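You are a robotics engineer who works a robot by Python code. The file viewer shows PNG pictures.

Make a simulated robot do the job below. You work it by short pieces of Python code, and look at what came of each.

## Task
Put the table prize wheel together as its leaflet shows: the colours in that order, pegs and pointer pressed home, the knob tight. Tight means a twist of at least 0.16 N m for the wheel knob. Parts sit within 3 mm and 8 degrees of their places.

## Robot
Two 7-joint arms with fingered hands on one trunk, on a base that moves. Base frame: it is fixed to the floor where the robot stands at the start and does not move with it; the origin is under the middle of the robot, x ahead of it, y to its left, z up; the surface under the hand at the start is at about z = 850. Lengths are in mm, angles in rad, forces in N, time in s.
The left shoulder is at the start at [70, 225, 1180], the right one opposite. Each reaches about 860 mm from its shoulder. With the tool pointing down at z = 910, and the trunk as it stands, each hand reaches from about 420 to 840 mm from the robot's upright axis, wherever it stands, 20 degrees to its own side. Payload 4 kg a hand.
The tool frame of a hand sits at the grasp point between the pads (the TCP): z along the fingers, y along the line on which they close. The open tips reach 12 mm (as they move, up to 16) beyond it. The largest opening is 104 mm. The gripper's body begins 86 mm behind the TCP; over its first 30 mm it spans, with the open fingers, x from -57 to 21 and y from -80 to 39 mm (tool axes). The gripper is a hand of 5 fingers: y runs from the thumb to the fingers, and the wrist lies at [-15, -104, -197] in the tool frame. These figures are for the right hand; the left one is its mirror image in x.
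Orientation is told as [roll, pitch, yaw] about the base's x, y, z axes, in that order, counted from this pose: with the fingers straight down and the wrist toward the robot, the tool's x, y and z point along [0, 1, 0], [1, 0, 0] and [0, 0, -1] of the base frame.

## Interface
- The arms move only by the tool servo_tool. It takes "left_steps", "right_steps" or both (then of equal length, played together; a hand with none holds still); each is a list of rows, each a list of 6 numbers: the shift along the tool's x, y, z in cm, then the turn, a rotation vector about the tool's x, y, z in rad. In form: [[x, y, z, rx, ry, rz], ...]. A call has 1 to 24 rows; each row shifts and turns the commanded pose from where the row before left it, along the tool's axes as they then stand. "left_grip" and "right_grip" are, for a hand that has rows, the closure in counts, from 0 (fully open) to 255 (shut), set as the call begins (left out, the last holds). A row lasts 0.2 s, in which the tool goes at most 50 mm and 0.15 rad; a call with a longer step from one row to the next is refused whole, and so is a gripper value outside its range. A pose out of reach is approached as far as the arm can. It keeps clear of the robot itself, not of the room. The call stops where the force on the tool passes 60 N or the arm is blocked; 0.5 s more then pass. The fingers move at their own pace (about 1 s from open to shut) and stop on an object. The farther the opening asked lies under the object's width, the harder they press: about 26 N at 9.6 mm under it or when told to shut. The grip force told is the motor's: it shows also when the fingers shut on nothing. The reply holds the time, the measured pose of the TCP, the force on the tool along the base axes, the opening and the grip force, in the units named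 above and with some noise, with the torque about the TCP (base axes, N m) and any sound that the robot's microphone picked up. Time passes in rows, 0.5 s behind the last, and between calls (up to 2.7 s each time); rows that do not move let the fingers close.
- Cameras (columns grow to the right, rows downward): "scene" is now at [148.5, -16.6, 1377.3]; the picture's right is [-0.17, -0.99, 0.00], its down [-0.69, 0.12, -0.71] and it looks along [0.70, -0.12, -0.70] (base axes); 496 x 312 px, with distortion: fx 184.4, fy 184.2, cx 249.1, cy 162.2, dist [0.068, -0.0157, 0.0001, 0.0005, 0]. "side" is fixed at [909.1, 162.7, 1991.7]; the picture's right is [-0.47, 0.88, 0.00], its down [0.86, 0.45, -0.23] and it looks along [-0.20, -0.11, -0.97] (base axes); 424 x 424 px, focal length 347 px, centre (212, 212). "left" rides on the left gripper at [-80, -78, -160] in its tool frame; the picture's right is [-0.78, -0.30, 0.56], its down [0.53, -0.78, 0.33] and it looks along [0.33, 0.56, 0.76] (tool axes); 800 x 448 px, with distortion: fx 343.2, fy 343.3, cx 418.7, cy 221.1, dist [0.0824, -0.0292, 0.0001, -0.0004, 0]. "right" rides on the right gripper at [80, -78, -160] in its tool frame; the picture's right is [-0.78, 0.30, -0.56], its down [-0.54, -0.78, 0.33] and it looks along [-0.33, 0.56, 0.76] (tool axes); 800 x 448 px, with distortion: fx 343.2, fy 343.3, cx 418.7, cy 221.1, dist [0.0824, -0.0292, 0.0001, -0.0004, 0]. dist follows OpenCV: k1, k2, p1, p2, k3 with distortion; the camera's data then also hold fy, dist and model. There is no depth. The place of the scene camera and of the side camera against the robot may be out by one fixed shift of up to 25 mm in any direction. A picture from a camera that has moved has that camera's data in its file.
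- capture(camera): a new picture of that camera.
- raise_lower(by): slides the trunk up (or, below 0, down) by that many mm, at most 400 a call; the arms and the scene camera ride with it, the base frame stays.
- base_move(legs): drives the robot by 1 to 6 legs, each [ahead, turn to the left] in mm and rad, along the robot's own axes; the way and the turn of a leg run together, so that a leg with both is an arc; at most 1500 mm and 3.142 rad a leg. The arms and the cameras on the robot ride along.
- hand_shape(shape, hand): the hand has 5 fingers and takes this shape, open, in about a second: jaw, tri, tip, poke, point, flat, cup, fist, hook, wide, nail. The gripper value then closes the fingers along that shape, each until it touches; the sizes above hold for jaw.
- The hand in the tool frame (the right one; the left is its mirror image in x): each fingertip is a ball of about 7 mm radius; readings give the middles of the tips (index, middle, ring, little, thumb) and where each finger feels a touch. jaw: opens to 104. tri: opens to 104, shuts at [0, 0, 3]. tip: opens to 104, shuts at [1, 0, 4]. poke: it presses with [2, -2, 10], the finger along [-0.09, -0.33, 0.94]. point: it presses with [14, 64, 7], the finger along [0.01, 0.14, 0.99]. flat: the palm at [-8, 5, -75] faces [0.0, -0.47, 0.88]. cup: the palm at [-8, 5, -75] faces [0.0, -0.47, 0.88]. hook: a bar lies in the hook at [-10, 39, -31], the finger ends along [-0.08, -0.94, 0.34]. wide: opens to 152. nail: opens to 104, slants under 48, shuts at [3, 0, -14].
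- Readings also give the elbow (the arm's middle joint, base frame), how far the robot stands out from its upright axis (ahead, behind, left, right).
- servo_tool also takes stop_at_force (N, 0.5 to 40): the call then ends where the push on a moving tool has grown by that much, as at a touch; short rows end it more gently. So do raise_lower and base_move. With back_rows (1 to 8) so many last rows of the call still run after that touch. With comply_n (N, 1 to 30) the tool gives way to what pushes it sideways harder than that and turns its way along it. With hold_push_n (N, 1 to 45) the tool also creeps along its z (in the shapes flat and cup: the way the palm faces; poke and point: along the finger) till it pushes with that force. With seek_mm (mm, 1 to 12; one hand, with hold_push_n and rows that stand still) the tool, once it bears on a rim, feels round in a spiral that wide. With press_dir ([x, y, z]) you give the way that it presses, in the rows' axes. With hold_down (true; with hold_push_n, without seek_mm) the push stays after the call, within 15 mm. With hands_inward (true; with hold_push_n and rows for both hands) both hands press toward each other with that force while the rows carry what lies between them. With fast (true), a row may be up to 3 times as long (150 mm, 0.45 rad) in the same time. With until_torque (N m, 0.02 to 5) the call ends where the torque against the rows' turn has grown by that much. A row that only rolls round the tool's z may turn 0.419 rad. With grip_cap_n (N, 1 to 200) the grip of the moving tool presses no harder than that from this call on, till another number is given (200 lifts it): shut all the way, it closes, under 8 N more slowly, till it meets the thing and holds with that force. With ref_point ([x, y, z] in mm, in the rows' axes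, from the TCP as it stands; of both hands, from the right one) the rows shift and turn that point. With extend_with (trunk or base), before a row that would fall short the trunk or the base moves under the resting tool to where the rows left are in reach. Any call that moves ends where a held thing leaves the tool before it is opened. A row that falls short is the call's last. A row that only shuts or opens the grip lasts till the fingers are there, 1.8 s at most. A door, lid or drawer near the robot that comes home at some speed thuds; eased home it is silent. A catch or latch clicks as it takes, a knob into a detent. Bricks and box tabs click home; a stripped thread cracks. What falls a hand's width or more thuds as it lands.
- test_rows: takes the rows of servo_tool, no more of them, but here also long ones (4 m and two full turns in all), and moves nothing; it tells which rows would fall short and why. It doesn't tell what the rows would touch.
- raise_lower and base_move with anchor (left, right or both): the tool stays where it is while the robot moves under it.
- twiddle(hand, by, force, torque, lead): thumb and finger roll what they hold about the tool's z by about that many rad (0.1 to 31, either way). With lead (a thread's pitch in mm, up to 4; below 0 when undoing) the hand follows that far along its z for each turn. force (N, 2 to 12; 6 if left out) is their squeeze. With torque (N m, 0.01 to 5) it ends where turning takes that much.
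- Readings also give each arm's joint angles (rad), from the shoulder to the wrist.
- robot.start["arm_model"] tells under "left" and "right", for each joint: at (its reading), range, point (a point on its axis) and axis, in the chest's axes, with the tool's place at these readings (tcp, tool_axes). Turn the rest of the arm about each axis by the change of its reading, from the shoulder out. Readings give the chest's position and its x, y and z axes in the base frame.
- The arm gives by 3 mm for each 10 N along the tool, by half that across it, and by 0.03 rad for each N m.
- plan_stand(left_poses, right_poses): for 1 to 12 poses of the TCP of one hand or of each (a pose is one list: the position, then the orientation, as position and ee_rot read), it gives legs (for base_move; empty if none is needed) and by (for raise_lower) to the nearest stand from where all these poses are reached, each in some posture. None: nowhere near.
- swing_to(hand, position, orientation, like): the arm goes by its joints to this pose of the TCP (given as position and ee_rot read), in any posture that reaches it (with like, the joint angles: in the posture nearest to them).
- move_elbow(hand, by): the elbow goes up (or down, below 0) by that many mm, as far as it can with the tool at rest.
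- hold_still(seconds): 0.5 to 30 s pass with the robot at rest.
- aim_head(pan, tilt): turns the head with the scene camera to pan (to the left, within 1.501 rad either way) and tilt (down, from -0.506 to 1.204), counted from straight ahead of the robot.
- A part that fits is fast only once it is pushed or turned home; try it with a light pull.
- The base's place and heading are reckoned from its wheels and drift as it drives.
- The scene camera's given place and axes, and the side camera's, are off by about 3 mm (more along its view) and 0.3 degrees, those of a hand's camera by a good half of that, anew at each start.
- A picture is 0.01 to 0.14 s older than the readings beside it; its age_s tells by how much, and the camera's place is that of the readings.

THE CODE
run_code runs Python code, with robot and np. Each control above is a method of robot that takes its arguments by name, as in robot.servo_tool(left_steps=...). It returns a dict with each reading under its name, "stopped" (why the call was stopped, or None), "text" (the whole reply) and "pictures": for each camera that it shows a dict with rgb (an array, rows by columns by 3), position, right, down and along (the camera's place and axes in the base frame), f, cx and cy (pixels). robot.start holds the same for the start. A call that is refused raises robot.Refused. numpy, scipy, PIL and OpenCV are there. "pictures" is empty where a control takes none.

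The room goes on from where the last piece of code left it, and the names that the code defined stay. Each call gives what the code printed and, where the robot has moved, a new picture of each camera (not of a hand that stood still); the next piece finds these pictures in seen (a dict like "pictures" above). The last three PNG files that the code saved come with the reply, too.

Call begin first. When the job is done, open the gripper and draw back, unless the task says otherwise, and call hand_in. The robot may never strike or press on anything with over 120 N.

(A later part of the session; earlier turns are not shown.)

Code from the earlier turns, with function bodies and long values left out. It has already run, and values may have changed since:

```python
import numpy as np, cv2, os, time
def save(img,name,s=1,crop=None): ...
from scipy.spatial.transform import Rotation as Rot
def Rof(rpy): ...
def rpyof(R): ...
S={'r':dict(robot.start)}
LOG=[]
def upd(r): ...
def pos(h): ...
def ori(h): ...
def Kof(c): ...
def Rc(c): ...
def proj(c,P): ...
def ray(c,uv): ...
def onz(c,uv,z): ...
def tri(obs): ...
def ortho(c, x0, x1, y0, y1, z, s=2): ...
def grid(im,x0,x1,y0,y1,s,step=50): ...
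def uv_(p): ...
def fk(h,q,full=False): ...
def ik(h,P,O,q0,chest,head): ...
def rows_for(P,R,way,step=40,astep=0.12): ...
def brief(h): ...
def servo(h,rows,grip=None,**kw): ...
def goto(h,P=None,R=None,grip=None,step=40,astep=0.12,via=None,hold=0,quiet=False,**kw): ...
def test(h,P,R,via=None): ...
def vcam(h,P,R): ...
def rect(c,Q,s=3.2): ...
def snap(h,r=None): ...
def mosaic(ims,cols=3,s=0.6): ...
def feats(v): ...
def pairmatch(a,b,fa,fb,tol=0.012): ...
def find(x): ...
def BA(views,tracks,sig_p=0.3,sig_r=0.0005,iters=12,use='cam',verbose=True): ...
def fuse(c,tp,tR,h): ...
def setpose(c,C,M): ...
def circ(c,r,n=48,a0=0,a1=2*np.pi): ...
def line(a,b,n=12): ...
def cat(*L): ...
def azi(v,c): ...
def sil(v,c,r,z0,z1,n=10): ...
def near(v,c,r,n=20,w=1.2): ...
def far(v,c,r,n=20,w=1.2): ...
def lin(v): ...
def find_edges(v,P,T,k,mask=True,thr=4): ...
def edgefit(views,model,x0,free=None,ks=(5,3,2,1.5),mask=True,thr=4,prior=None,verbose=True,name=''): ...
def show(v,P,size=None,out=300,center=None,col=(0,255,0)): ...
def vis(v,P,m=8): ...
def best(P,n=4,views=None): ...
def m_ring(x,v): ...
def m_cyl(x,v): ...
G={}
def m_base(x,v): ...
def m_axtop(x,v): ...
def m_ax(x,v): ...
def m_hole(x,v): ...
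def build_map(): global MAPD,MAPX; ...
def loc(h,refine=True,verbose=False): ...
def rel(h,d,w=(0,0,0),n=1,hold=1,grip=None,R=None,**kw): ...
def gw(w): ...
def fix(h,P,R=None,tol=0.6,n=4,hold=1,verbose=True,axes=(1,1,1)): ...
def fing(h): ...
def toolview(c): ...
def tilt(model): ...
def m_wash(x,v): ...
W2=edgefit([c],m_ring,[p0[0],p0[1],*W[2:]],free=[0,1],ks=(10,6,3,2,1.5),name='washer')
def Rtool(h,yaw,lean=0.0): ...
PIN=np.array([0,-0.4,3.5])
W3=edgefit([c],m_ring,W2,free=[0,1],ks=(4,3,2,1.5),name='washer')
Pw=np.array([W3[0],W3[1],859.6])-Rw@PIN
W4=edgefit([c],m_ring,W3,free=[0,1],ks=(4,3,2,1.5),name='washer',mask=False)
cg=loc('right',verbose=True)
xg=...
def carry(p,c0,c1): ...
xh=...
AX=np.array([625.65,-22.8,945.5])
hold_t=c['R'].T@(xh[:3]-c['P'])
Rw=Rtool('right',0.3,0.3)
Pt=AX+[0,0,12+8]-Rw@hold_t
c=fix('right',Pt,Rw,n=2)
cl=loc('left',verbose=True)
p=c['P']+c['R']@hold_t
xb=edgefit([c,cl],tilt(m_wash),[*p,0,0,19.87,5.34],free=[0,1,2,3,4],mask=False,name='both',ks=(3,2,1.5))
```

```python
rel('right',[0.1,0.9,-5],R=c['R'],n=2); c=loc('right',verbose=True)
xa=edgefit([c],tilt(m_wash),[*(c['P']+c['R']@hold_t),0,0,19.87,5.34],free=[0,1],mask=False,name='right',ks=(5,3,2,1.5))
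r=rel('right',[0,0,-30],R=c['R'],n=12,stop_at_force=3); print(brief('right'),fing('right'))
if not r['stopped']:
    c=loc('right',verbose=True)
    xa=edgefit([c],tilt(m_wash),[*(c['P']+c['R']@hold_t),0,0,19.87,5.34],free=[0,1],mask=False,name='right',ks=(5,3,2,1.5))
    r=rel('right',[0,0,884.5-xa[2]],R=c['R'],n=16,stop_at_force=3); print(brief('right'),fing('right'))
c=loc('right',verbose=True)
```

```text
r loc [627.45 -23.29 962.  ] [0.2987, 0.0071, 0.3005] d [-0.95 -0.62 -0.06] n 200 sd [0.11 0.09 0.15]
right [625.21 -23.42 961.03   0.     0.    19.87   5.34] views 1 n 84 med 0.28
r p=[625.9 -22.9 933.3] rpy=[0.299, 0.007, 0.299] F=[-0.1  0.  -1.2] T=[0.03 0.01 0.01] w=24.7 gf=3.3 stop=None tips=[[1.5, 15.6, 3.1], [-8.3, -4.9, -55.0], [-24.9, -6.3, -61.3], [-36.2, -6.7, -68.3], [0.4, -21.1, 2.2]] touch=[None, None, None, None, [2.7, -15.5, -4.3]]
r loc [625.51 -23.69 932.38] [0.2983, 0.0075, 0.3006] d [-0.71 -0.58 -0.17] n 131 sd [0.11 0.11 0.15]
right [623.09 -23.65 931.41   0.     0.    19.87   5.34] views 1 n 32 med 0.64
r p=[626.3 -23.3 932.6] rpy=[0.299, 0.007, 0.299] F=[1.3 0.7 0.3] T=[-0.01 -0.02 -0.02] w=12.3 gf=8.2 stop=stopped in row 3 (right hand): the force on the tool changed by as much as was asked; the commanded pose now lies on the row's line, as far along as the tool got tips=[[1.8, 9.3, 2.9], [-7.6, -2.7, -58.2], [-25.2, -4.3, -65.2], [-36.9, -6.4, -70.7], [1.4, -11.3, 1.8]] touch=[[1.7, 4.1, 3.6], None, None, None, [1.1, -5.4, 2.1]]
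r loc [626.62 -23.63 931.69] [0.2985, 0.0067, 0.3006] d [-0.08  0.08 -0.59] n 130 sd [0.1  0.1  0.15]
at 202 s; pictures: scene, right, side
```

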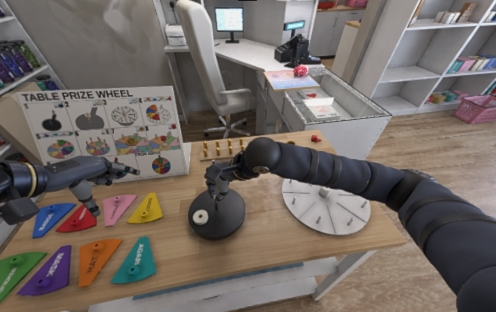

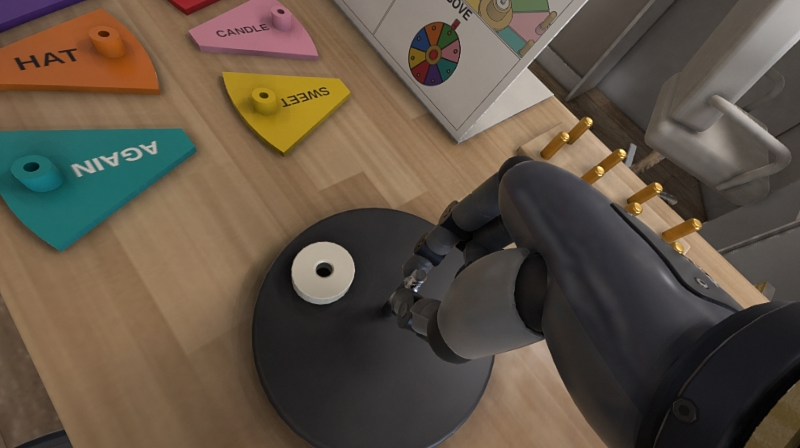

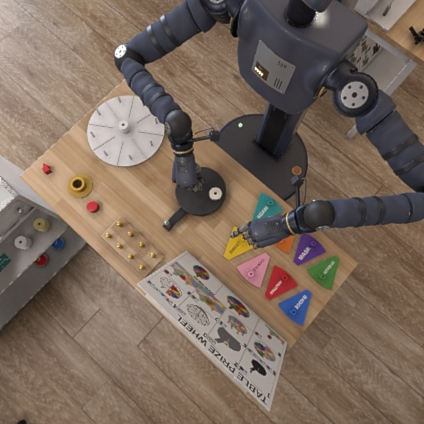

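```python
print(LOG[-2]['text'][-900:])
HIST=[]
_loc=loc
def loc(h,refine=True,verbose=False):
    c=_loc(h,refine,verbose); c['t']=S['r']['clock']; HIST.append(c)
    if len(HIST)>60: HIST.pop(0)
    return c
r=servo('right',[[0]*6]*2,gw(54)); print(brief('right'))
rel('right',[0,10,45],n=3,hold=3)
c=loc('right',verbose=True); cl=loc('left',verbose=True)
p=onz(seen['right'],(324,270),885)[0]; print(p)
W5=edgefit([c,cl],m_ring,[*p,19.87,5.34],ks=(8,5,3,2,1.5),name='washer')
print(edgefit([cl],m_ax,G['axle'],free=[0,1],name='axle',ks=(3,2)))
save(np.hstack([show(v,m_ring(W5,v)[0],size=100,out=500,col=None) for v in(c,cl)]+[show(cl,[AX],size=60,out=500,col=None)]),'a.png')
```

```text
2.19, 1.365, -0.787, 0.152]
left_elbow: [438.9, 558.4, 1147.0]
right_position: [625.9, -22.9, 933.3]
right_ee_rot: [0.299, 0.007, 0.299]
right_wrist_force: [-0.1, 0.0, -1.2]
right_wrist_torque: [0.03, 0.01, 0.01]
right_grip_width: 24.7
right_grip_force: 3.3
right_shape: tip
right_fingertips: [[1.5, 15.6, 3.1], [-8.3, -4.9, -55.0], [-24.9, -6.3, -61.3], [-36.2, -6.7, -68.3], [0.4, -21.1, 2.2]]
right_touch: [-, -, -, -, [2.7, -15.5, -4.3]]
right_joint angles: [1.056, 0.536, -1.199, 2.032, 0.911, -1.204, 0.932]
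right_elbow: [398.2, -385.5, 1041.5]
right joints allow a turn about the tool's z of: [2.269, -3.491]
trunk travel left (down, up): [-675.0, 265.0]
robot x, y, heading: [169.7, 63.1, -0.249]
stands out: [536.0, 270.0, 620.0, 449.0]
chest position: [173.1, 62.3, 1180.5]
chest axes: [[0.9693, -0.2459, -0.0001], [0.2459, 0.9693, 0.0], [0.0001, 0.0, 1.0]]
head pan, tilt: [-0.168, 0.775]
r p=[626.1 -24.  931.8] rpy=[0.299, 0.007, 0.299] F=[ 0.5 -0.1  0.4] T=[-0.02  0.01 -0.04] w=52.8 gf=0.0 stop=None
r loc [627.51 -13.73 978.01] [0.2994, 0.0069, 0.3007] d [-0.17  0.15  0.2 ] n 252 sd [0.11 0.09 0.15]
l loc [699.3  189.17 989.37] [0.0064, -0.2006, -0.8956] d [-0.06  0.28  0.12] n 136 sd [0.06 0.06 0.11]
[617.779  26.346 885.   ]
washer [615.39  27.52 885.07  20.01   5.26] views 2 n 142 med 0.14
axle [625.72 -22.84   4.77 873.2  931.93] views 1 n 40 med 0.12
[625.719 -22.842   4.772 873.199 931.934]
at 209 s; pictures: scene, right, side, a.png
```

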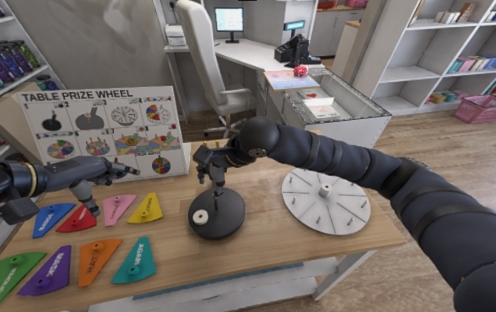

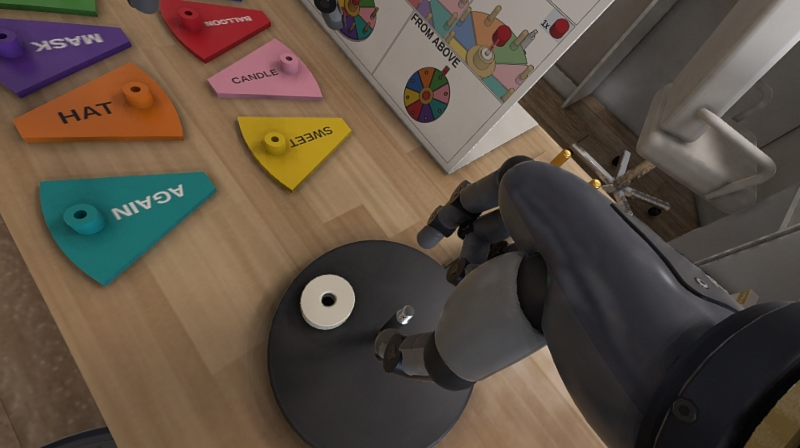

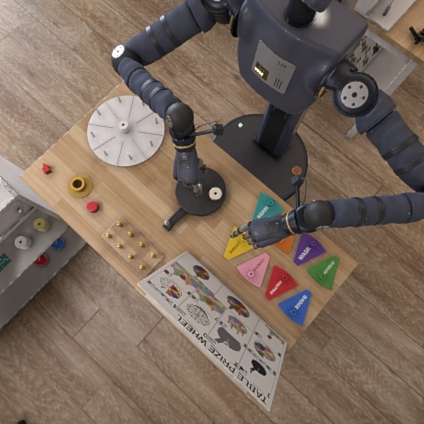

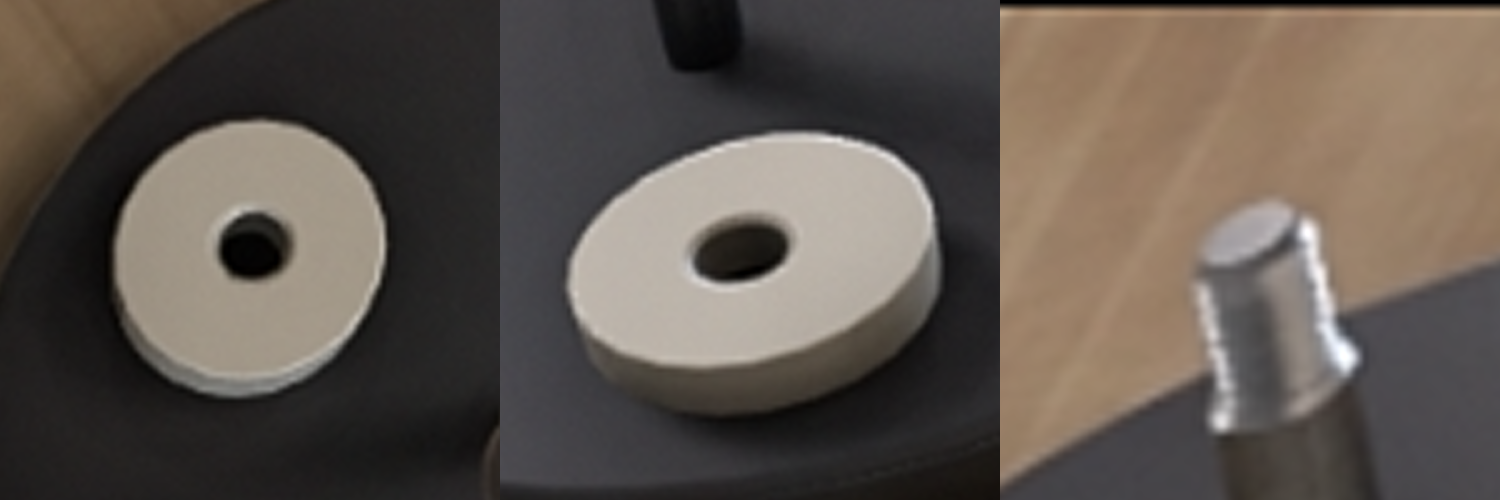

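```python
rel('right',[0,30,30],n=2,hold=4)
c=loc('right',verbose=True); Rr=c['R']; Pp=c['P']; Rp=c['R']
def trial(d,**kw):
    global Pp,Rp
    rel('right',d,R=Rr,**kw); c=loc('right')
    print(d,kw,'err',(c['P']-Pp-d).round(2),'rot',(Rot.from_matrix(c['R']@Rp.T).as_rotvec()*1000).round(1),'read-true',(pos('right')-c['P']).round(1),'chest',S['r']['chest position'][2]); Pp=c['P'];Rp=c['R']
for d in ([0,0,-10],[0,0,10],[0,0,-10],[0,0,10],[0,0,-2],[0,0,-2],[0,0,-2],[0,0,-2],[0,0,-.5],[0,0,-.5],[0,0,-.5],[0.2,0,0],[0.2,0,0],[0.2,0,0],[0,.1,0],[0,.1,0],[0,0,0]):
    trial(d)
for d in ([0,0,-10],[0,0,10],[0,0,-10],[0,0,10]): trial(d,n=5,stop_at_force=3)
```

```text
r loc [ 626.65   16.09 1010.53] [0.2995, 0.0067, 0.3009] d [-0.34  0.18 -0.44] n 350 sd [0.1  0.08 0.12]
[0, 0, -10] {} err [ 1.89  0.03 -1.56] rot [-0.7  0.3 -0.2] read-true [ 0.1 -0.2  1. ] chest 1180.5
[0, 0, 10] {} err [-1.69 -0.27  0.05] rot [ 0.6 -0.7  0.1] read-true [-0.6 -0.9 -1. ] chest 1180.5
[0, 0, -10] {} err [ 0.32  0.23 -1.73] rot [-0.5  1.4 -0.2] read-true [-1.3 -0.2 -0.1] chest 1180.5
[0, 0, 10] {} err [-0.51  0.85  0.8 ] rot [ 0.3 -0.6  0.2] read-true [0.4 1.8 0. ] chest 1180.5
[0, 0, -2] {} err [ 0.08 -0.48 -0.46] rot [-0.2  0.1  0. ] read-true [ 0.3 -0.1 -0.9] chest 1180.5
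[0, 0, -2] {} err [ 0.26  0.07 -0.34] rot [ 0.4 -0.   0.3] read-true [-0.6  0.7 -1. ] chest 1180.5
[0, 0, -2] {} err [ 0.13  0.19 -0.78] rot [-0.3 -0.4 -0.6] read-true [ 0.2 -0.7 -0. ] chest 1180.5
[0, 0, -2] {} err [ 0.41 -0.    1.08] rot [0.1 0.7 0.3] read-true [ 1.  -0.3  0.1] chest 1180.5
[0, 0, -0.5] {} err [-0.65  0.49 -0.47] rot [0.1 0.  0. ] read-true [ 0.   1.3 -0.4] chest 1180.5
[0, 0, -0.5] {} err [ 0.27  0.18 -0.53] rot [-0.3 -0.1 -0.1] read-true [-0.2 -0.1  0.9] chest 1180.5
[0, 0, -0.5] {} err [-0.01  0.01  0.63] rot [0.1 0.1 0.1] read-true [-0.1 -0.1  0.8] chest 1180.5
[0.2, 0, 0] {} err [-0.2   0.   -0.02] rot [ 0.1 -0.1  0. ] read-true [-0.1 -0.1  0.8] chest 1180.5
[0.2, 0, 0] {} err [-0.22  0.    0.01] rot [-0.1 -0.  -0. ] read-true [-0.  -0.1  0.8] chest 1180.5
[0.2, 0, 0] {} err [ 0.94 -0.31 -0.22] rot [ 0.1  0.  -0.2] read-true [ 0.6  0.  -0.2] chest 1180.5
[0, 0.1, 0] {} err [-0.07 -0.06  0.08] rot [-0.2 -0.1  0.1] read-true [ 0.7 -0.  -0.2] chest 1180.5
[0, 0.1, 0] {} err [-0.27 -0.96 -0.04] rot [ 0.3 -0.1  0.1] read-true [-0.6 -0.2  0.3] chest 1180.5
[0, 0, 0] {} err [ 0.01  0.06 -0.08] rot [-0.3  0.1 -0.2] read-true [-0.6 -0.2  0.3] chest 1180.5
[0, 0, -10] {'n': 5, 'stop_at_force': 3} err [-0.7  -0.63  0.36] rot [ 0.  -0.   0.2] read-true [-0.4  0.1  1.2] chest 1181.8
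[0, 0, 10] {'n': 5, 'stop_at_force': 3} err [ 0.67  0.97 -0.87] rot [ 0.  -0.2 -0.2] read-true [ 0.2  0.4 -0.3] chest 1181.8
[0, 0, -10] {'n': 5, 'stop_at_force': 3} err [-0.25  0.57  0.36] rot [ 0.5 -0.2  0.3] read-true [0.3 0.2 0.2] chest 1181.8
[0, 0, 10] {'n': 5, 'stop_at_force': 3} err [-0.09 -0.66 -0.94] rot [-0.5  0.  -0.4] read-true [-1.2 -0.2 -0.4] chest 1181.8
at 254 s; pictures: scene, right, side
```

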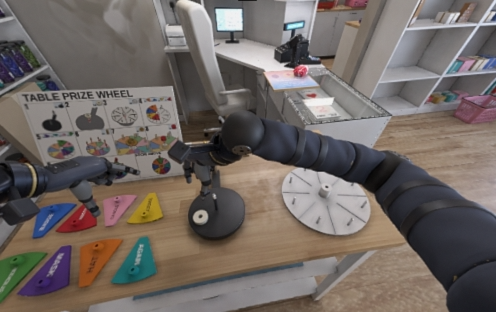

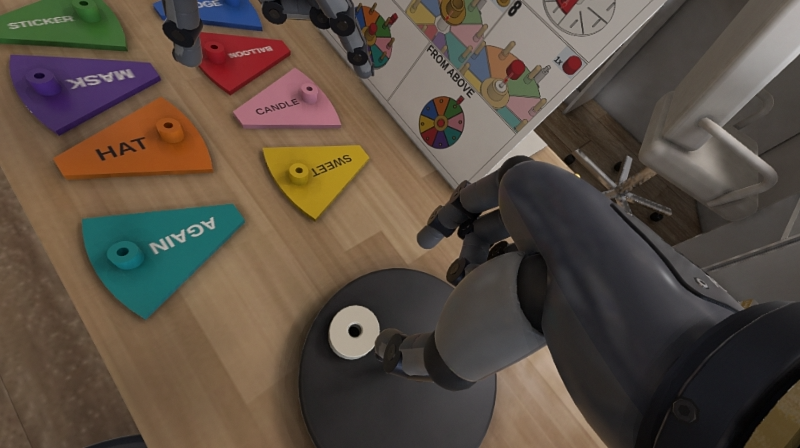

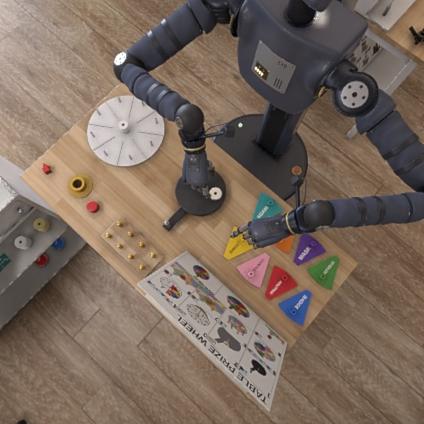

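```python
CMD={}
def cmd_reset(h): CMD[h]=dict(P=pos(h),R=ori(h),n=0.0)
cmd_reset('left');cmd_reset('right')
def servo(h,rows,grip=None,**kw):
    a={h+'_steps':rows}
    if grip is not None: a[h+'_grip']=int(grip)
    r=upd(robot.servo_tool(**a,**kw)); m=CMD[h]
    if r['stopped'] or any(k in kw for k in('hold_push_n','comply_n','seek_mm','ref_point','until_torque')): cmd_reset(h); return r
    L=0
    for row in rows:
        m['P']=m['P']+m['R']@np.array(row[:3])*10; m['R']=m['R']@Rot.from_rotvec(row[3:]).as_matrix(); L+=np.linalg.norm(row[:3])*10+200*np.linalg.norm(row[3:])
    m['n']=1/(1/max(m['n'],1e-3)+(L/60)**2+0.02*(L>0)); m['new']=m.get('new',True) or L>0.3
    if L>60 or np.linalg.norm(m['P']-pos(h))>6:
        if np.linalg.norm(m['P']-pos(h))>6: print('  [cmd off by',(pos(h)-m['P']).round(1),']')
    return r
def loc(h,refine=True,verbose=False,free=True):
    c=_loc(h,refine,verbose); c['t']=S['r']['clock']; HIST.append(c)
    if len(HIST)>60: HIST.pop(0)
    m=CMD[h]
    if free and m.get('new',True):
        g=1/(m['n']+1); m['P']=m['P']+g*(c['P']-m['P']); m['R']=Rot.from_rotvec(g*Rot.from_matrix(c['R']@m['R'].T).as_rotvec()).as_matrix()@m['R']; m['n']+=1; m['new']=False
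    return c
def goto(h,P=None,R=None,grip=None,step=35,astep=0.12,via=None,hold=3,quiet=False,**kw):
    m=CMD[h]
    if P is None: P=m['P']
    if R is None: R=m['R']
    R=np.array(R,float); P=np.array(P,float)
    if R.shape==(3,): R=Rof(R)
    rows=rows_for(m['P'],m['R'],(via or [])+[(P,R)],step,astep)+[[0]*6]*hold
    for i in range(0,len(rows),24):
        r=servo(h,rows[i:i+24],grip,**kw)
        if r['stopped']: break
    if not quiet or r['stopped']: print(brief(h))
    return r
def rel(h,d,step=35,hold=1,**kw): return goto(h,CMD[h]['P']+np.array(d,float),None,step=step,hold=hold,**kw)
def fix(h,P,R=None,n=2,verbose=True):
    for i in range(n):
        c=loc(h); goto(h,P,R,hold=1,quiet=True)
    c=loc(h)
    if verbose: print(h[0],'fix P',c['P'].round(2),'err',(c['P']-P).round(2),'cmd err',(CMD[h]['P']-P).round(2),'n',c['nin'])
    return c
loc('left');loc('right')
for P,R in [([640,-230,1010],[0,-0.1,0.7]),([660,-220,1020],[0,-0.2,0.8])]:
    vc=vcam('right',P,R); print(vc['position'],proj(vc,AX),test('right',P,R)[:60])
Rw=Rtool('left',-0.5,0.3); Pw=np.array([W5[0],W5[1],882.0])-Rw@PIN
print(test('left',Pw,Rw,via=[(Pw+[0,0,100],Rw)]))
```

```text
[ 517.266 -228.78  1161.464] [[222.067  58.46 ]] every row is in reach
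right fingertips at the last pose, as 
[ 527.547 -241.553 1161.414] [[214.176  92.618]] every row is in reach
right fingertips at the last pose, as 
every row is in reach
left fingertips at the last pose, as now bent (base frame): [[666.0, -1.0, 885.0], [624.0, 49.0, 928.0], [629.0, 67.0, 932.0], [634.0, 79.0, 934.0], [563.0, 56.0, 884.0]]
at 259 s; pictures: scene, side
```

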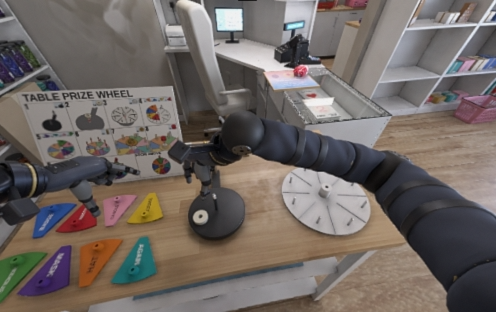

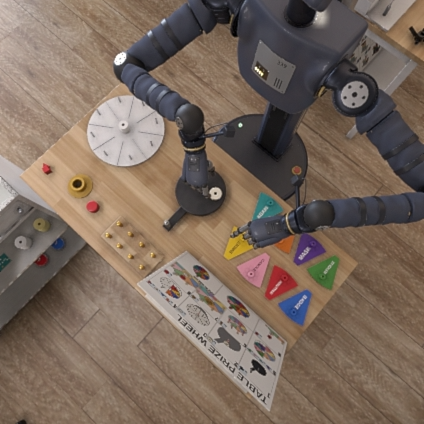

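```python
goto('right',[660,-220,1020],[0,-0.2,0.8],via=[([650,-100,1030],Rof([0.1,0,0.5]))])
Rw=Rtool('left',-0.4,0.3); Pw=np.array([W5[0],W5[1],882.0])-Rw@PIN
goto('left',Pw+[0,0,90],Rw,grip=gw(54))
loc('left'); goto('left',Pw+[0,0,20],Rw,step=20)
c=fix('left',Pw+[0,0,18],Rw,n=1)
W6=edgefit([c],m_ring,W5,free=[0,1],ks=(4,3,2,1.5),name='washer')
r=goto('left',Pw+[0,0,-2],Rw,step=2,stop_at_force=2.5,hold=1); print(fing('left'))
c=loc('left',verbose=True)
W6=edgefit([c],m_ring,W5,free=[0,1],ks=(4,3,2,1.5),name='washer',mask=False); print(c['R'].T@(np.r_[W6[:2],882]-c['P']))
```

```text
r p=[ 660.6 -222.  1022.2] rpy=[0.001, -0.206, 0.793] F=[-0.7  0.   0. ] T=[-0.02 -0.02 -0.01] w=52.8 gf=0.0 stop=None
l p=[617.1  23.9 977.4] rpy=[-0.296, -0.001, -0.4] F=[-0.5 -0.4  0. ] T=[-0.03  0.02  0.  ] w=52.2 gf=0.0 stop=None
l p=[616.3  32.1 904.8] rpy=[-0.298, -0.002, -0.402] F=[ 1.1  0.2 -0.3] T=[ 0.   -0.02 -0.01] w=52.3 gf=0.1 stop=None
l fix P [615.64  29.15 903.69] err [-0.52  0.83  0.35] cmd err [-0.22  0.35  0.15] n 151
washer [615.49  27.82 885.07  20.01   5.26] views 1 n 66 med 0.17
l p=[616.4  30.5 883.8] rpy=[-0.298, 0.0, -0.4] F=[ 0.  -0.4  0.1] T=[ 0.   -0.01 -0.03] w=52.3 gf=0.0 stop=stopped in row 12 (left hand): the force on the tool changed by as much as was asked; the commanded pose now lies on the row's line, as far along as the tool got
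tips=[[0.5, 32.8, 4.2], [8.7, -3.9, -46.9], [25.5, -6.7, -54.3], [35.9, -7.7, -61.2], [0.3, -33.9, 2.7]] touch=[[4.5, 34.4, 11.0], None, None, None, None]
l loc [616.42  29.53 884.97] [-0.2977, -0.001, -0.4016] d [-0.13 -0.41  0.95] n 116 sd [0.13 0.14 0.15]
washer [615.43  27.7  885.07  20.01   5.26] views 1 n 71 med 0.18
[-1.117 -0.201  3.446]
at 271 s; pictures: scene, right, left, side
```

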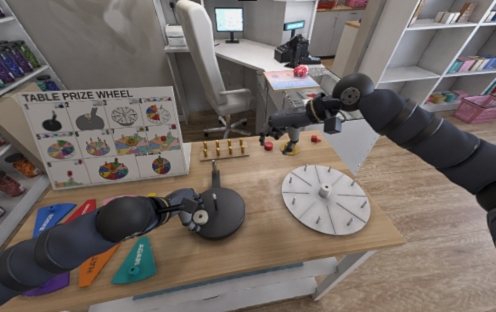

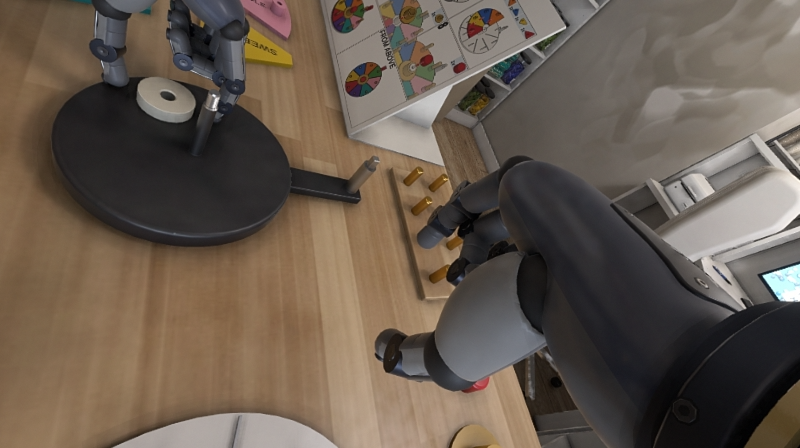

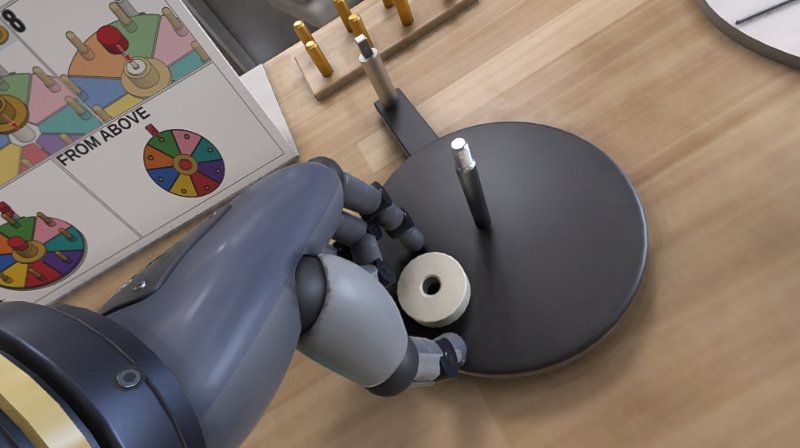

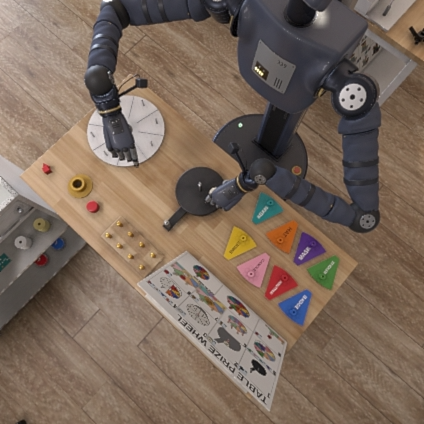

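```python
xh_=c['R'][:,0].copy(); xh_[2]=0; xh_/=np.linalg.norm(xh_)
goto('left',c['P']-1.3*xh_+[0,0,0.4],None,hold=1)
r=servo('left',[[0]*6]*2,gw(44),grip_cap_n=15); print(brief('left'),fing('left'))
c=loc('left',verbose=True); W6=edgefit([c],m_ring,W5,free=[0,1],ks=(4,3,2,1.5),name='washer',mask=False); print(c['R'].T@(np.r_[W6[:2],882]-c['P']))
r=servo('left',[[0]*6]*5,255,grip_cap_n=15); print(brief('left'),fing('left'))
cg=loc('left',verbose=True); cr=loc('right',verbose=True)
xg=edgefit([cg,cr],tilt(m_wash),[*W6[:3],0,0,19.95,5.3],free=[0,1,2,3,4],mask=False,name='gripped',ks=(5,3,2,1.5))
save(np.hstack([show(v,tilt(m_wash)(xg,v)[0],size=150,out=600) for v in(cg,cr)]),'a.png')
```

```text
l p=[616.6  28.9 885.7] rpy=[-0.298, 0.002, -0.4] F=[-0.2 -0.4  0.7] T=[ 0.02  0.01 -0.01] w=52.3 gf=0.1 stop=None
l p=[616.6  28.8 886.1] rpy=[-0.298, 0.0, -0.4] F=[0.7 0.7 1.4] T=[0.01 0.03 0.02] w=42.0 gf=0.0 stop=None tips=[[0.7, 29.8, 4.4], [8.4, -2.9, -46.3], [25.5, -6.7, -54.3], [37.8, -7.9, -62.8], [0.2, -30.1, 2.6]] touch=[None, None, None, None, [5.5, -33.0, 11.8]]
l loc [616.01  28.12 885.57] [-0.2985, -0.001, -0.4014] d [-0.14 -0.46 -0.54] n 112 sd [0.11 0.14 0.14]
washer [616.32  27.7  885.07  20.01   5.26] views 1 n 71 med 0.22
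[0.798 0.447 3.489]
l p=[616.5  28.8 885.7] rpy=[-0.298, 0.002, -0.4] F=[ 0.1 -0.8 -0.2] T=[0.02 0.05 0.  ] w=34.4 gf=6.6 stop=None tips=[[0.1, 22.7, 4.2], [8.4, -3.1, -57.8], [24.9, -6.1, -64.1], [36.9, -6.5, -68.7], [-0.1, -24.7, 3.4]] touch=[[0.1, 17.6, 4.3], None, None, None, [0.1, -19.2, 3.2]]
l loc [615.85  28.13 885.31] [-0.2985, -0.0001, -0.4015] d [-0.22 -0.46 -0.44] n 128 sd [0.12 0.14 0.15]
r loc [ 659.82 -221.41 1022.54] [0.0002, -0.2057, 0.792] d [-0.3   0.42  0.09] n 124 sd [0.16 0.15 0.2 ]
gripped [615.95  28.2  885.27  -1.75   3.53  19.95   5.3 ] views 2 n 180 med 0.36
at 274 s; pictures: scene, left, side, a.png
```

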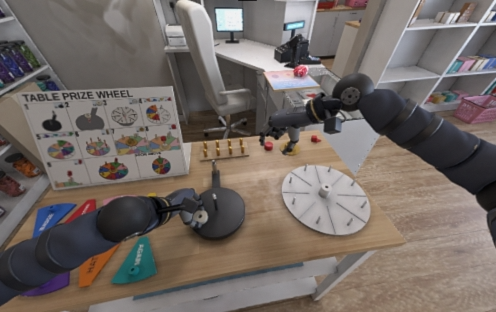

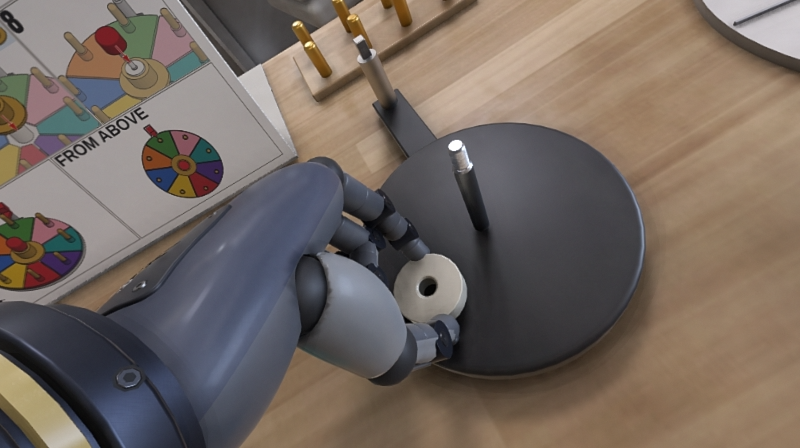

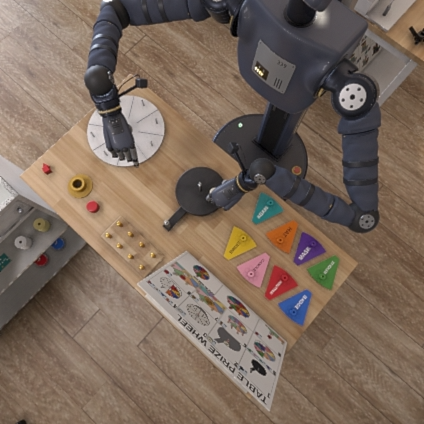

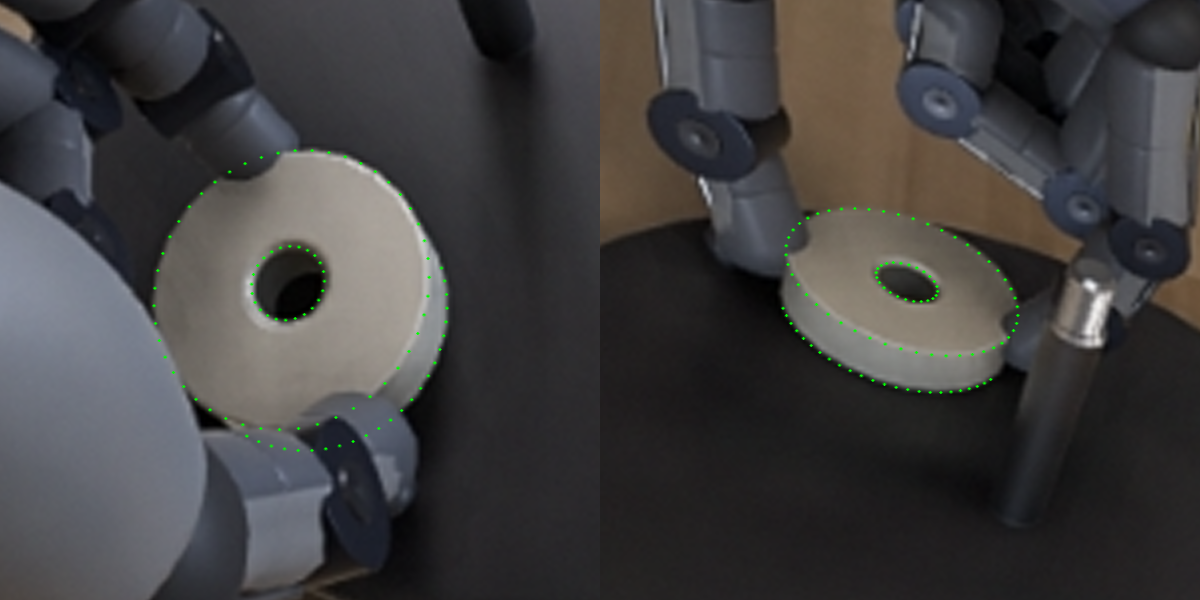

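```python
hold_t=cg['R'].T@(xg[:3]-cg['P']); print(hold_t)
rel('left',[0,0,25],step=8,quiet=True); rel('left',[0,0,58],step=20); print(fing('left'))
Pt=AX+[0,0,12+5]-Rw@hold_t
goto('left',Pt,Rw,step=20)
def wash_now(z=None):
    global c,cr
    c=loc('left'); cr=loc('right'); p=c['P']+c['R']@hold_t
    x=edgefit([c,cr],tilt(m_wash),[*p,0,0,19.95,5.3],free=[0,1,2,3,4],mask=False,name='washer',ks=(4,3,2,1.5))
    print('   tcp',c['P'].round(2),'cmd',CMD['left']['P'].round(2),'in tool',(c['R'].T@(x[:3]-c['P'])).round(2),'off axle',(x[:2]-AX[:2]).round(2))
    return x,np.hstack([show(v,tilt(m_wash)(x,v)[0],size=110,out=400) for v in(c,cr)])
x,im=wash_now(); save(im,'a.png')
```

```text
[0.109 0.069 0.007]
l p=[616.1  30.5 969.4] rpy=[-0.298, 0.002, -0.4] F=[ 0.2 -0.2 -0.6] T=[-0.02  0.01  0.02] w=34.9 gf=6.8 stop=None
tips=[[0.1, 22.7, 4.2], [7.4, -1.7, -59.2], [24.6, -3.4, -65.7], [37.4, -6.6, -71.0], [-1.6, -25.2, 3.0]] touch=[[-1.0, 17.3, 3.9], None, None, None, [-1.1, -18.8, 3.2]]
l p=[626.  -22.1 964.4] rpy=[-0.298, 0.002, -0.4] F=[-0.2 -0.6 -0.2] T=[0.01 0.01 0.02] w=33.4 gf=6.7 stop=None
washer [624.94 -22.34 964.11 -18.13  26.28  19.95   5.3 ] views 2 n 181 med 0.41
   tcp [625.18 -22.32 963.61] cmd [625.29 -22.48 963.3 ] in tool [-0.25 -0.21 -0.44] off axle [-0.71  0.46]
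at 278 s; pictures: scene, left, side, a.png
```

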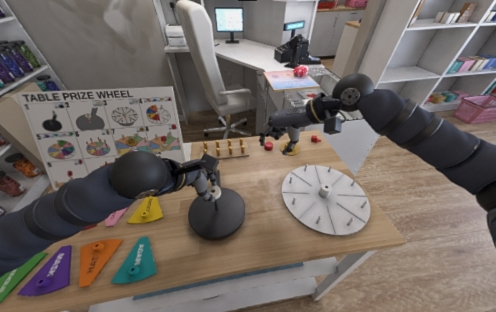

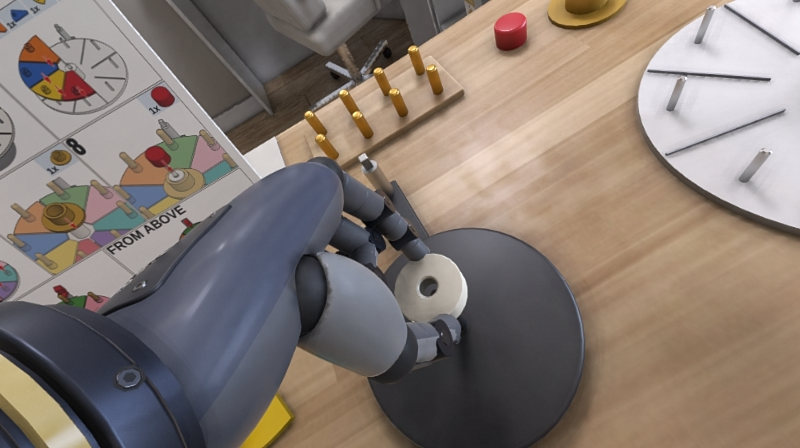

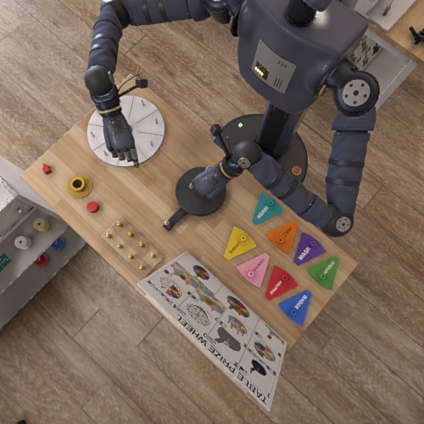

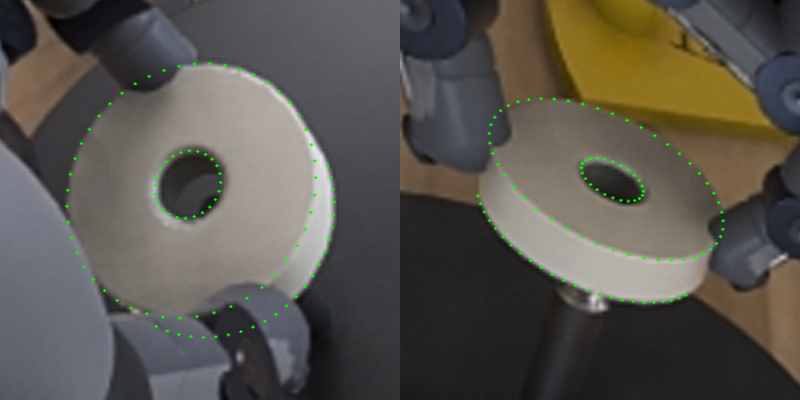

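```python
xl=edgefit([c],tilt(m_wash),[*(c['P']+c['R']@hold_t),0,0,19.95,5.3],free=[0,1,3,4],mask=False,name='left only',ks=(4,3,2,1.5))
print(edgefit([cr],m_ax,G['axle'],free=[0,1],name='axle from right',ks=(3,2),prior=[1,1,1,1,1]))
hold_t=c['R'].T@((xl[:3]+x[:3])/2-c['P']); ims=[]
for z in (959,955,951,947,943,939):
    r=goto('left',np.r_[AX[:2],z]-Rw@hold_t,Rw,step=2,hold=1,stop_at_force=2.2)
    x,im=wash_now(); ims.append(im)
    if r['stopped'] or np.linalg.norm(c['R'].T@(x[:3]-c['P'])-hold_t)>1.6 or np.abs(x[3:5]).max()>90: break
save(mosaic(ims,2,0.8),'a.png')
```

```text
left only [624.62 -22.57 963.57  13.99 -29.75  19.95   5.3 ] views 1 n 76 med 0.21
axle from right [626.   -22.67   4.77 873.2  931.93] views 1 n 35 med 0.1
[626.005 -22.67    4.772 873.199 931.934]
l p=[627.  -21.1 958.5] rpy=[-0.298, 0.0, -0.4] F=[ 0.6 -0.3  0.1] T=[-0.02  0.01 -0.02] w=33.4 gf=7.2 stop=None
washer [626.29 -23.12 958.8  -21.94  23.77  19.95   5.3 ] views 2 n 182 med 0.42
   tcp [626.4  -23.09 958.58] cmd [626.2  -22.85 958.69] in tool [-0.14 -0.09 -0.19] off axle [ 0.64 -0.32]
l p=[625.7 -21.7 954.2] rpy=[-0.298, 0.002, -0.4] F=[ 0.3 -1.  -0.4] T=[ 0.    0.01 -0.01] w=33.4 gf=6.2 stop=None
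washer [625.79 -22.13 954.5  -17.24  16.72  19.95   5.3 ] views 2 n 181 med 0.32
   tcp [626.02 -22.13 954.04] cmd [626.04 -22.5  954.54] in tool [-0.22 -0.21 -0.41] off axle [0.14 0.67]
l p=[625.8 -20.8 951.5] rpy=[-0.298, 0.002, -0.4] F=[ 0.4  0.4 -0.3] T=[-0.02  0.    0.01] w=33.8 gf=7.2 stop=None
washer [626.27 -22.   951.44 -15.41  21.31  19.95   5.3 ] views 2 n 177 med 0.35
   tcp [626.11 -22.27 951.26] cmd [626.06 -22.57 950.89] in tool [ 0.24  0.04 -0.27] off axle [0.62 0.8 ]
l p=[625.8 -22.4 945.7] rpy=[-0.306, 0.001, -0.401] F=[ 0.1  0.5 -0.4] T=[-0.01  0.   -0.01] w=34.3 gf=6.7 stop=None
washer [625.53 -23.2  946.35 -27.22  32.72  19.95   5.3 ] views 2 n 177 med 0.3
   tcp [625.51 -23.36 945.88] cmd [625.93 -22.82 946.58] in tool [ 0.01 -0.04 -0.49] off axle [-0.12 -0.4 ]
l p=[626.4 -21.1 941.7] rpy=[-0.306, 0.001, -0.401] F=[1.  0.  0.6] T=[ 0.02  0.02 -0.02] w=34.3 gf=6.5 stop=None
washer [626.27 -22.44 942.67 -25.82  37.7   19.95   5.3 ] views 2 n 171 med 0.32
   tcp [626.14 -22.57 942.2 ] cmd [626.07 -22.65 942.66] in tool [ 0.02  0.07 -0.5 ] off axle [0.62 0.36]
l p=[627.2 -22.4 939.7] rpy=[-0.306, 0.001, -0.401] F=[-0.7 -0.2  0.2] T=[-0.02 -0.03  0.02] w=34.3 gf=7.1 stop=None
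washer [626.33 -22.65 938.58 -27.12  34.35  19.95   5.3 ] views 2 n 177 med 0.34
   tcp [626.21 -22.8  938.36] cmd [626.08 -22.69 938.7 ] in tool [ 0.11  0.05 -0.27] off axle [0.68 0.15]
at 283 s; pictures: scene, left, side, a.png
```

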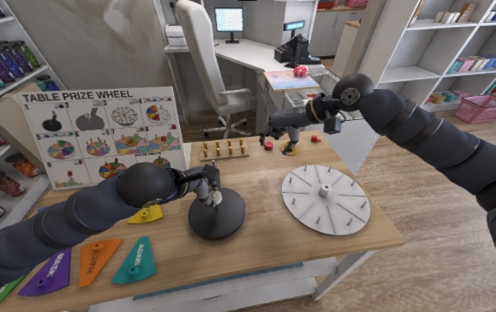

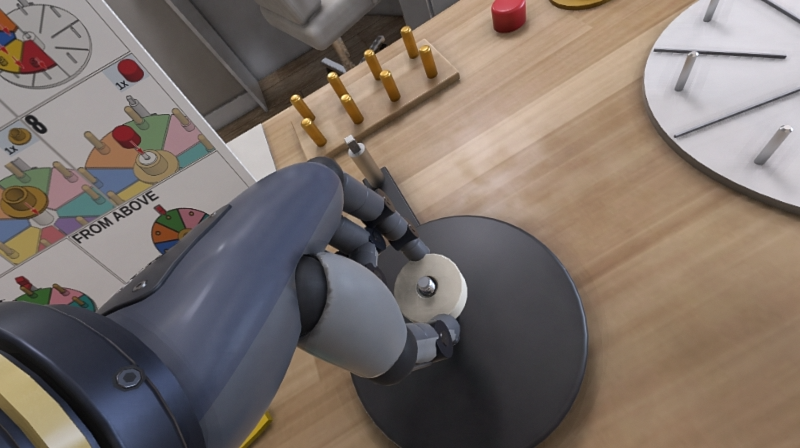

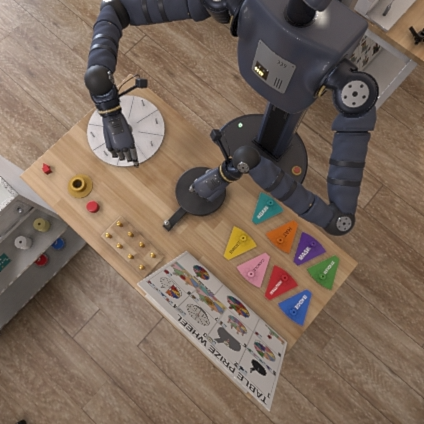

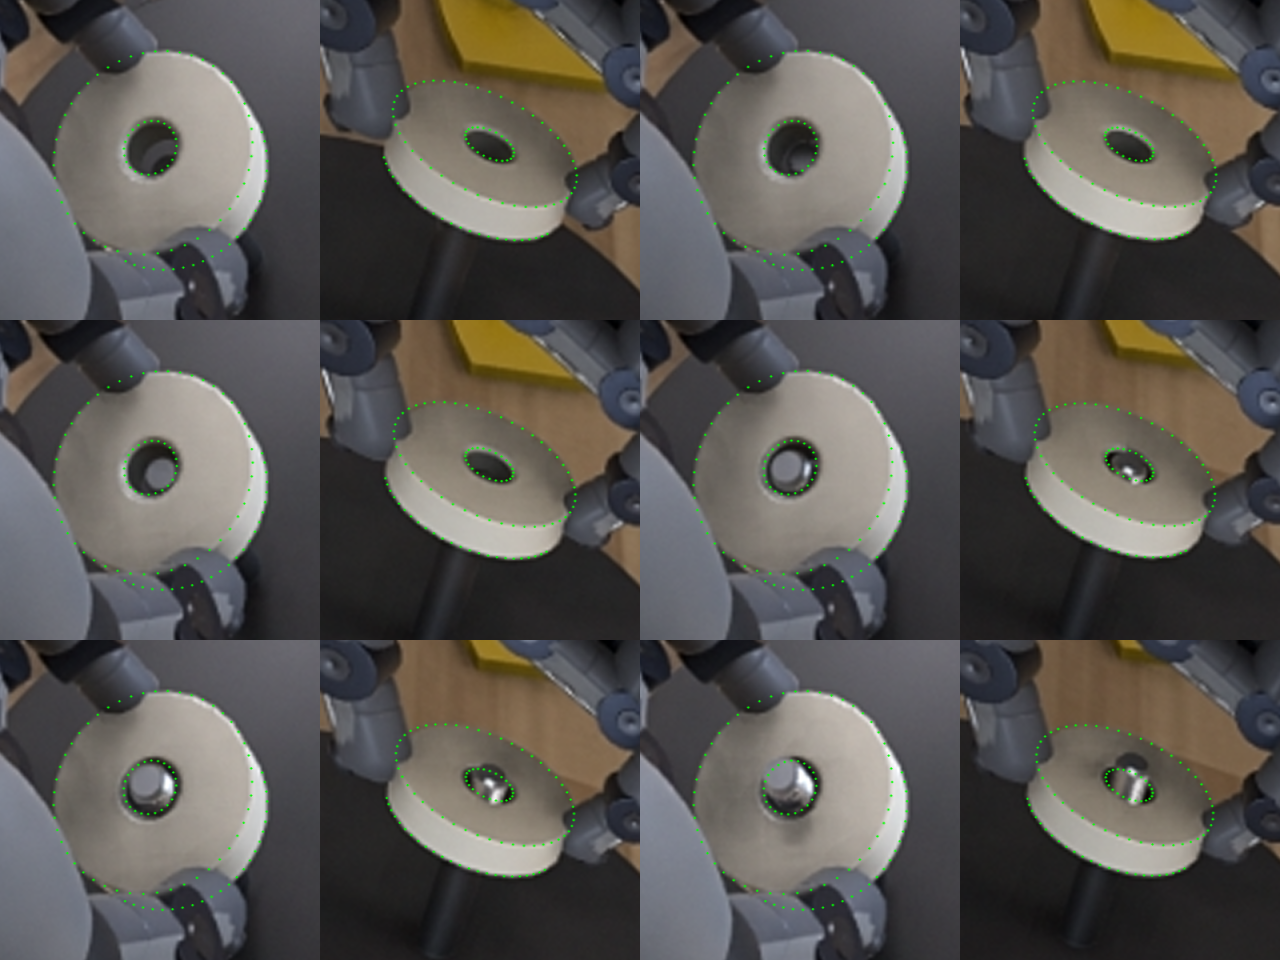

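```python
ims=[]
for z in (934,928,920,910,900,892,886):
    r=goto('left',np.r_[AX[:2],z]-Rw@hold_t,Rw,step=2,hold=1,stop_at_force=2.2)
    x,im=wash_now(); ims.append(im)
    if r['stopped'] or np.linalg.norm(c['R'].T@(x[:3]-c['P'])-hold_t)>1.6 or np.abs(x[3:5]).max()>90: break
print(fing('left'))
save(ims[-1],'a.png')
```

```text
l p=[626.3 -22.6 934.1] rpy=[-0.298, -0.001, -0.402] F=[ 1.  -0.2  0. ] T=[0.01 0.   0.01] w=34.1 gf=6.8 stop=None
washer [625.91 -22.24 933.37 -33.21  31.21  19.95   5.3 ] views 2 n 171 med 0.27
   tcp [625.77 -22.43 933.07] cmd [626.   -22.63 933.65] in tool [ 0.12  0.06 -0.36] off axle [0.26 0.56]
l p=[625.7 -23.  927.5] rpy=[-0.298, -0.001, -0.402] F=[ 0.  -0.2 -0.1] T=[ 0.   -0.01 -0.04] w=34.1 gf=6.8 stop=None
washer [626.05 -22.91 927.71 -26.14  36.32  19.95   5.3 ] views 2 n 172 med 0.24
   tcp [625.94 -23.12 927.29] cmd [626.03 -22.74 927.69] in tool [ 0.1   0.01 -0.47] off axle [ 0.4  -0.11]
l p=[625.4 -22.2 920.7] rpy=[-0.298, -0.001, -0.402] F=[-0.6  0.3  0.3] T=[-0.01 -0.01  0.  ] w=34.1 gf=6.9 stop=None
washer [625.93 -22.51 921.26 -21.56  37.    19.95   5.3 ] views 2 n 168 med 0.26
   tcp [625.99 -22.63 920.49] cmd [626.04 -22.66 919.89] in tool [-0.15 -0.1  -0.76] off axle [0.28 0.29]
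l p=[626.6 -21.4 909.5] rpy=[-0.298, -0.003, -0.402] F=[-0.8 -1.1  0.1] T=[ 0.03 -0.01 -0.02] w=34.2 gf=7.3 stop=None
washer [626.48 -22.42 909.57 -14.09  34.5   19.95   5.3 ] views 2 n 166 med 0.27
   tcp [626.59 -22.4  909.19] cmd [626.14 -22.62 909.67] in tool [-0.17 -0.09 -0.35] off axle [0.83 0.38]
l p=[627.  -20.4 898.8] rpy=[-0.298, -0.001, -0.402] F=[-0.5  0.   0.1] T=[-0.01 -0.01 -0.01] w=34.1 gf=6.7 stop=None
washer [625.65 -22.73 899.52 -20.39   7.6   19.95   5.3 ] views 2 n 159 med 0.29
   tcp [626.65 -22.08 898.85] cmd [626.16 -22.56 899.6 ] in tool [-1.14 -0.67 -0.35] off axle [-0.    0.07]
l p=[626.9 -21.2 893.9] rpy=[-0.298, -0.001, -0.402] F=[ 0.4 -0.4 -0.2] T=[-0.02 -0.02  0.  ] w=34.2 gf=6.9 stop=None
washer [626.09 -22.44 892.46 -11.75 -10.91  19.95   5.3 ] views 2 n 163 med 0.25
   tcp [627.   -21.63 891.98] cmd [626.22 -22.48 891.81] in tool [-1.19 -0.52 -0.14] off axle [0.44 0.36]
l p=[626.6 -20.4 885.4] rpy=[-0.298, 0.001, -0.393] F=[-0.3  0.3 -0.2] T=[ 0.    0.   -0.02] w=32.6 gf=6.6 stop=None
washer [625.82 -22.83 885.8   27.6  -14.51  19.95   5.3 ] views 2 n 156 med 0.23
   tcp [626.52 -22.27 885.73] cmd [626.13 -22.6  885.76] in tool [-0.77 -0.44  0.17] off axle [ 0.17 -0.03]
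tips=[[-0.8, 21.3, 4.1], [7.4, -1.7, -59.2], [24.6, -3.4, -65.7], [37.4, -6.6, -71.0], [1.4, -25.0, 3.0]] touch=[[0.7, 18.2, 3.9], None, None, None, [2.2, -20.0, 4.0]]
at 292 s; pictures: scene, left, side, a.png
```

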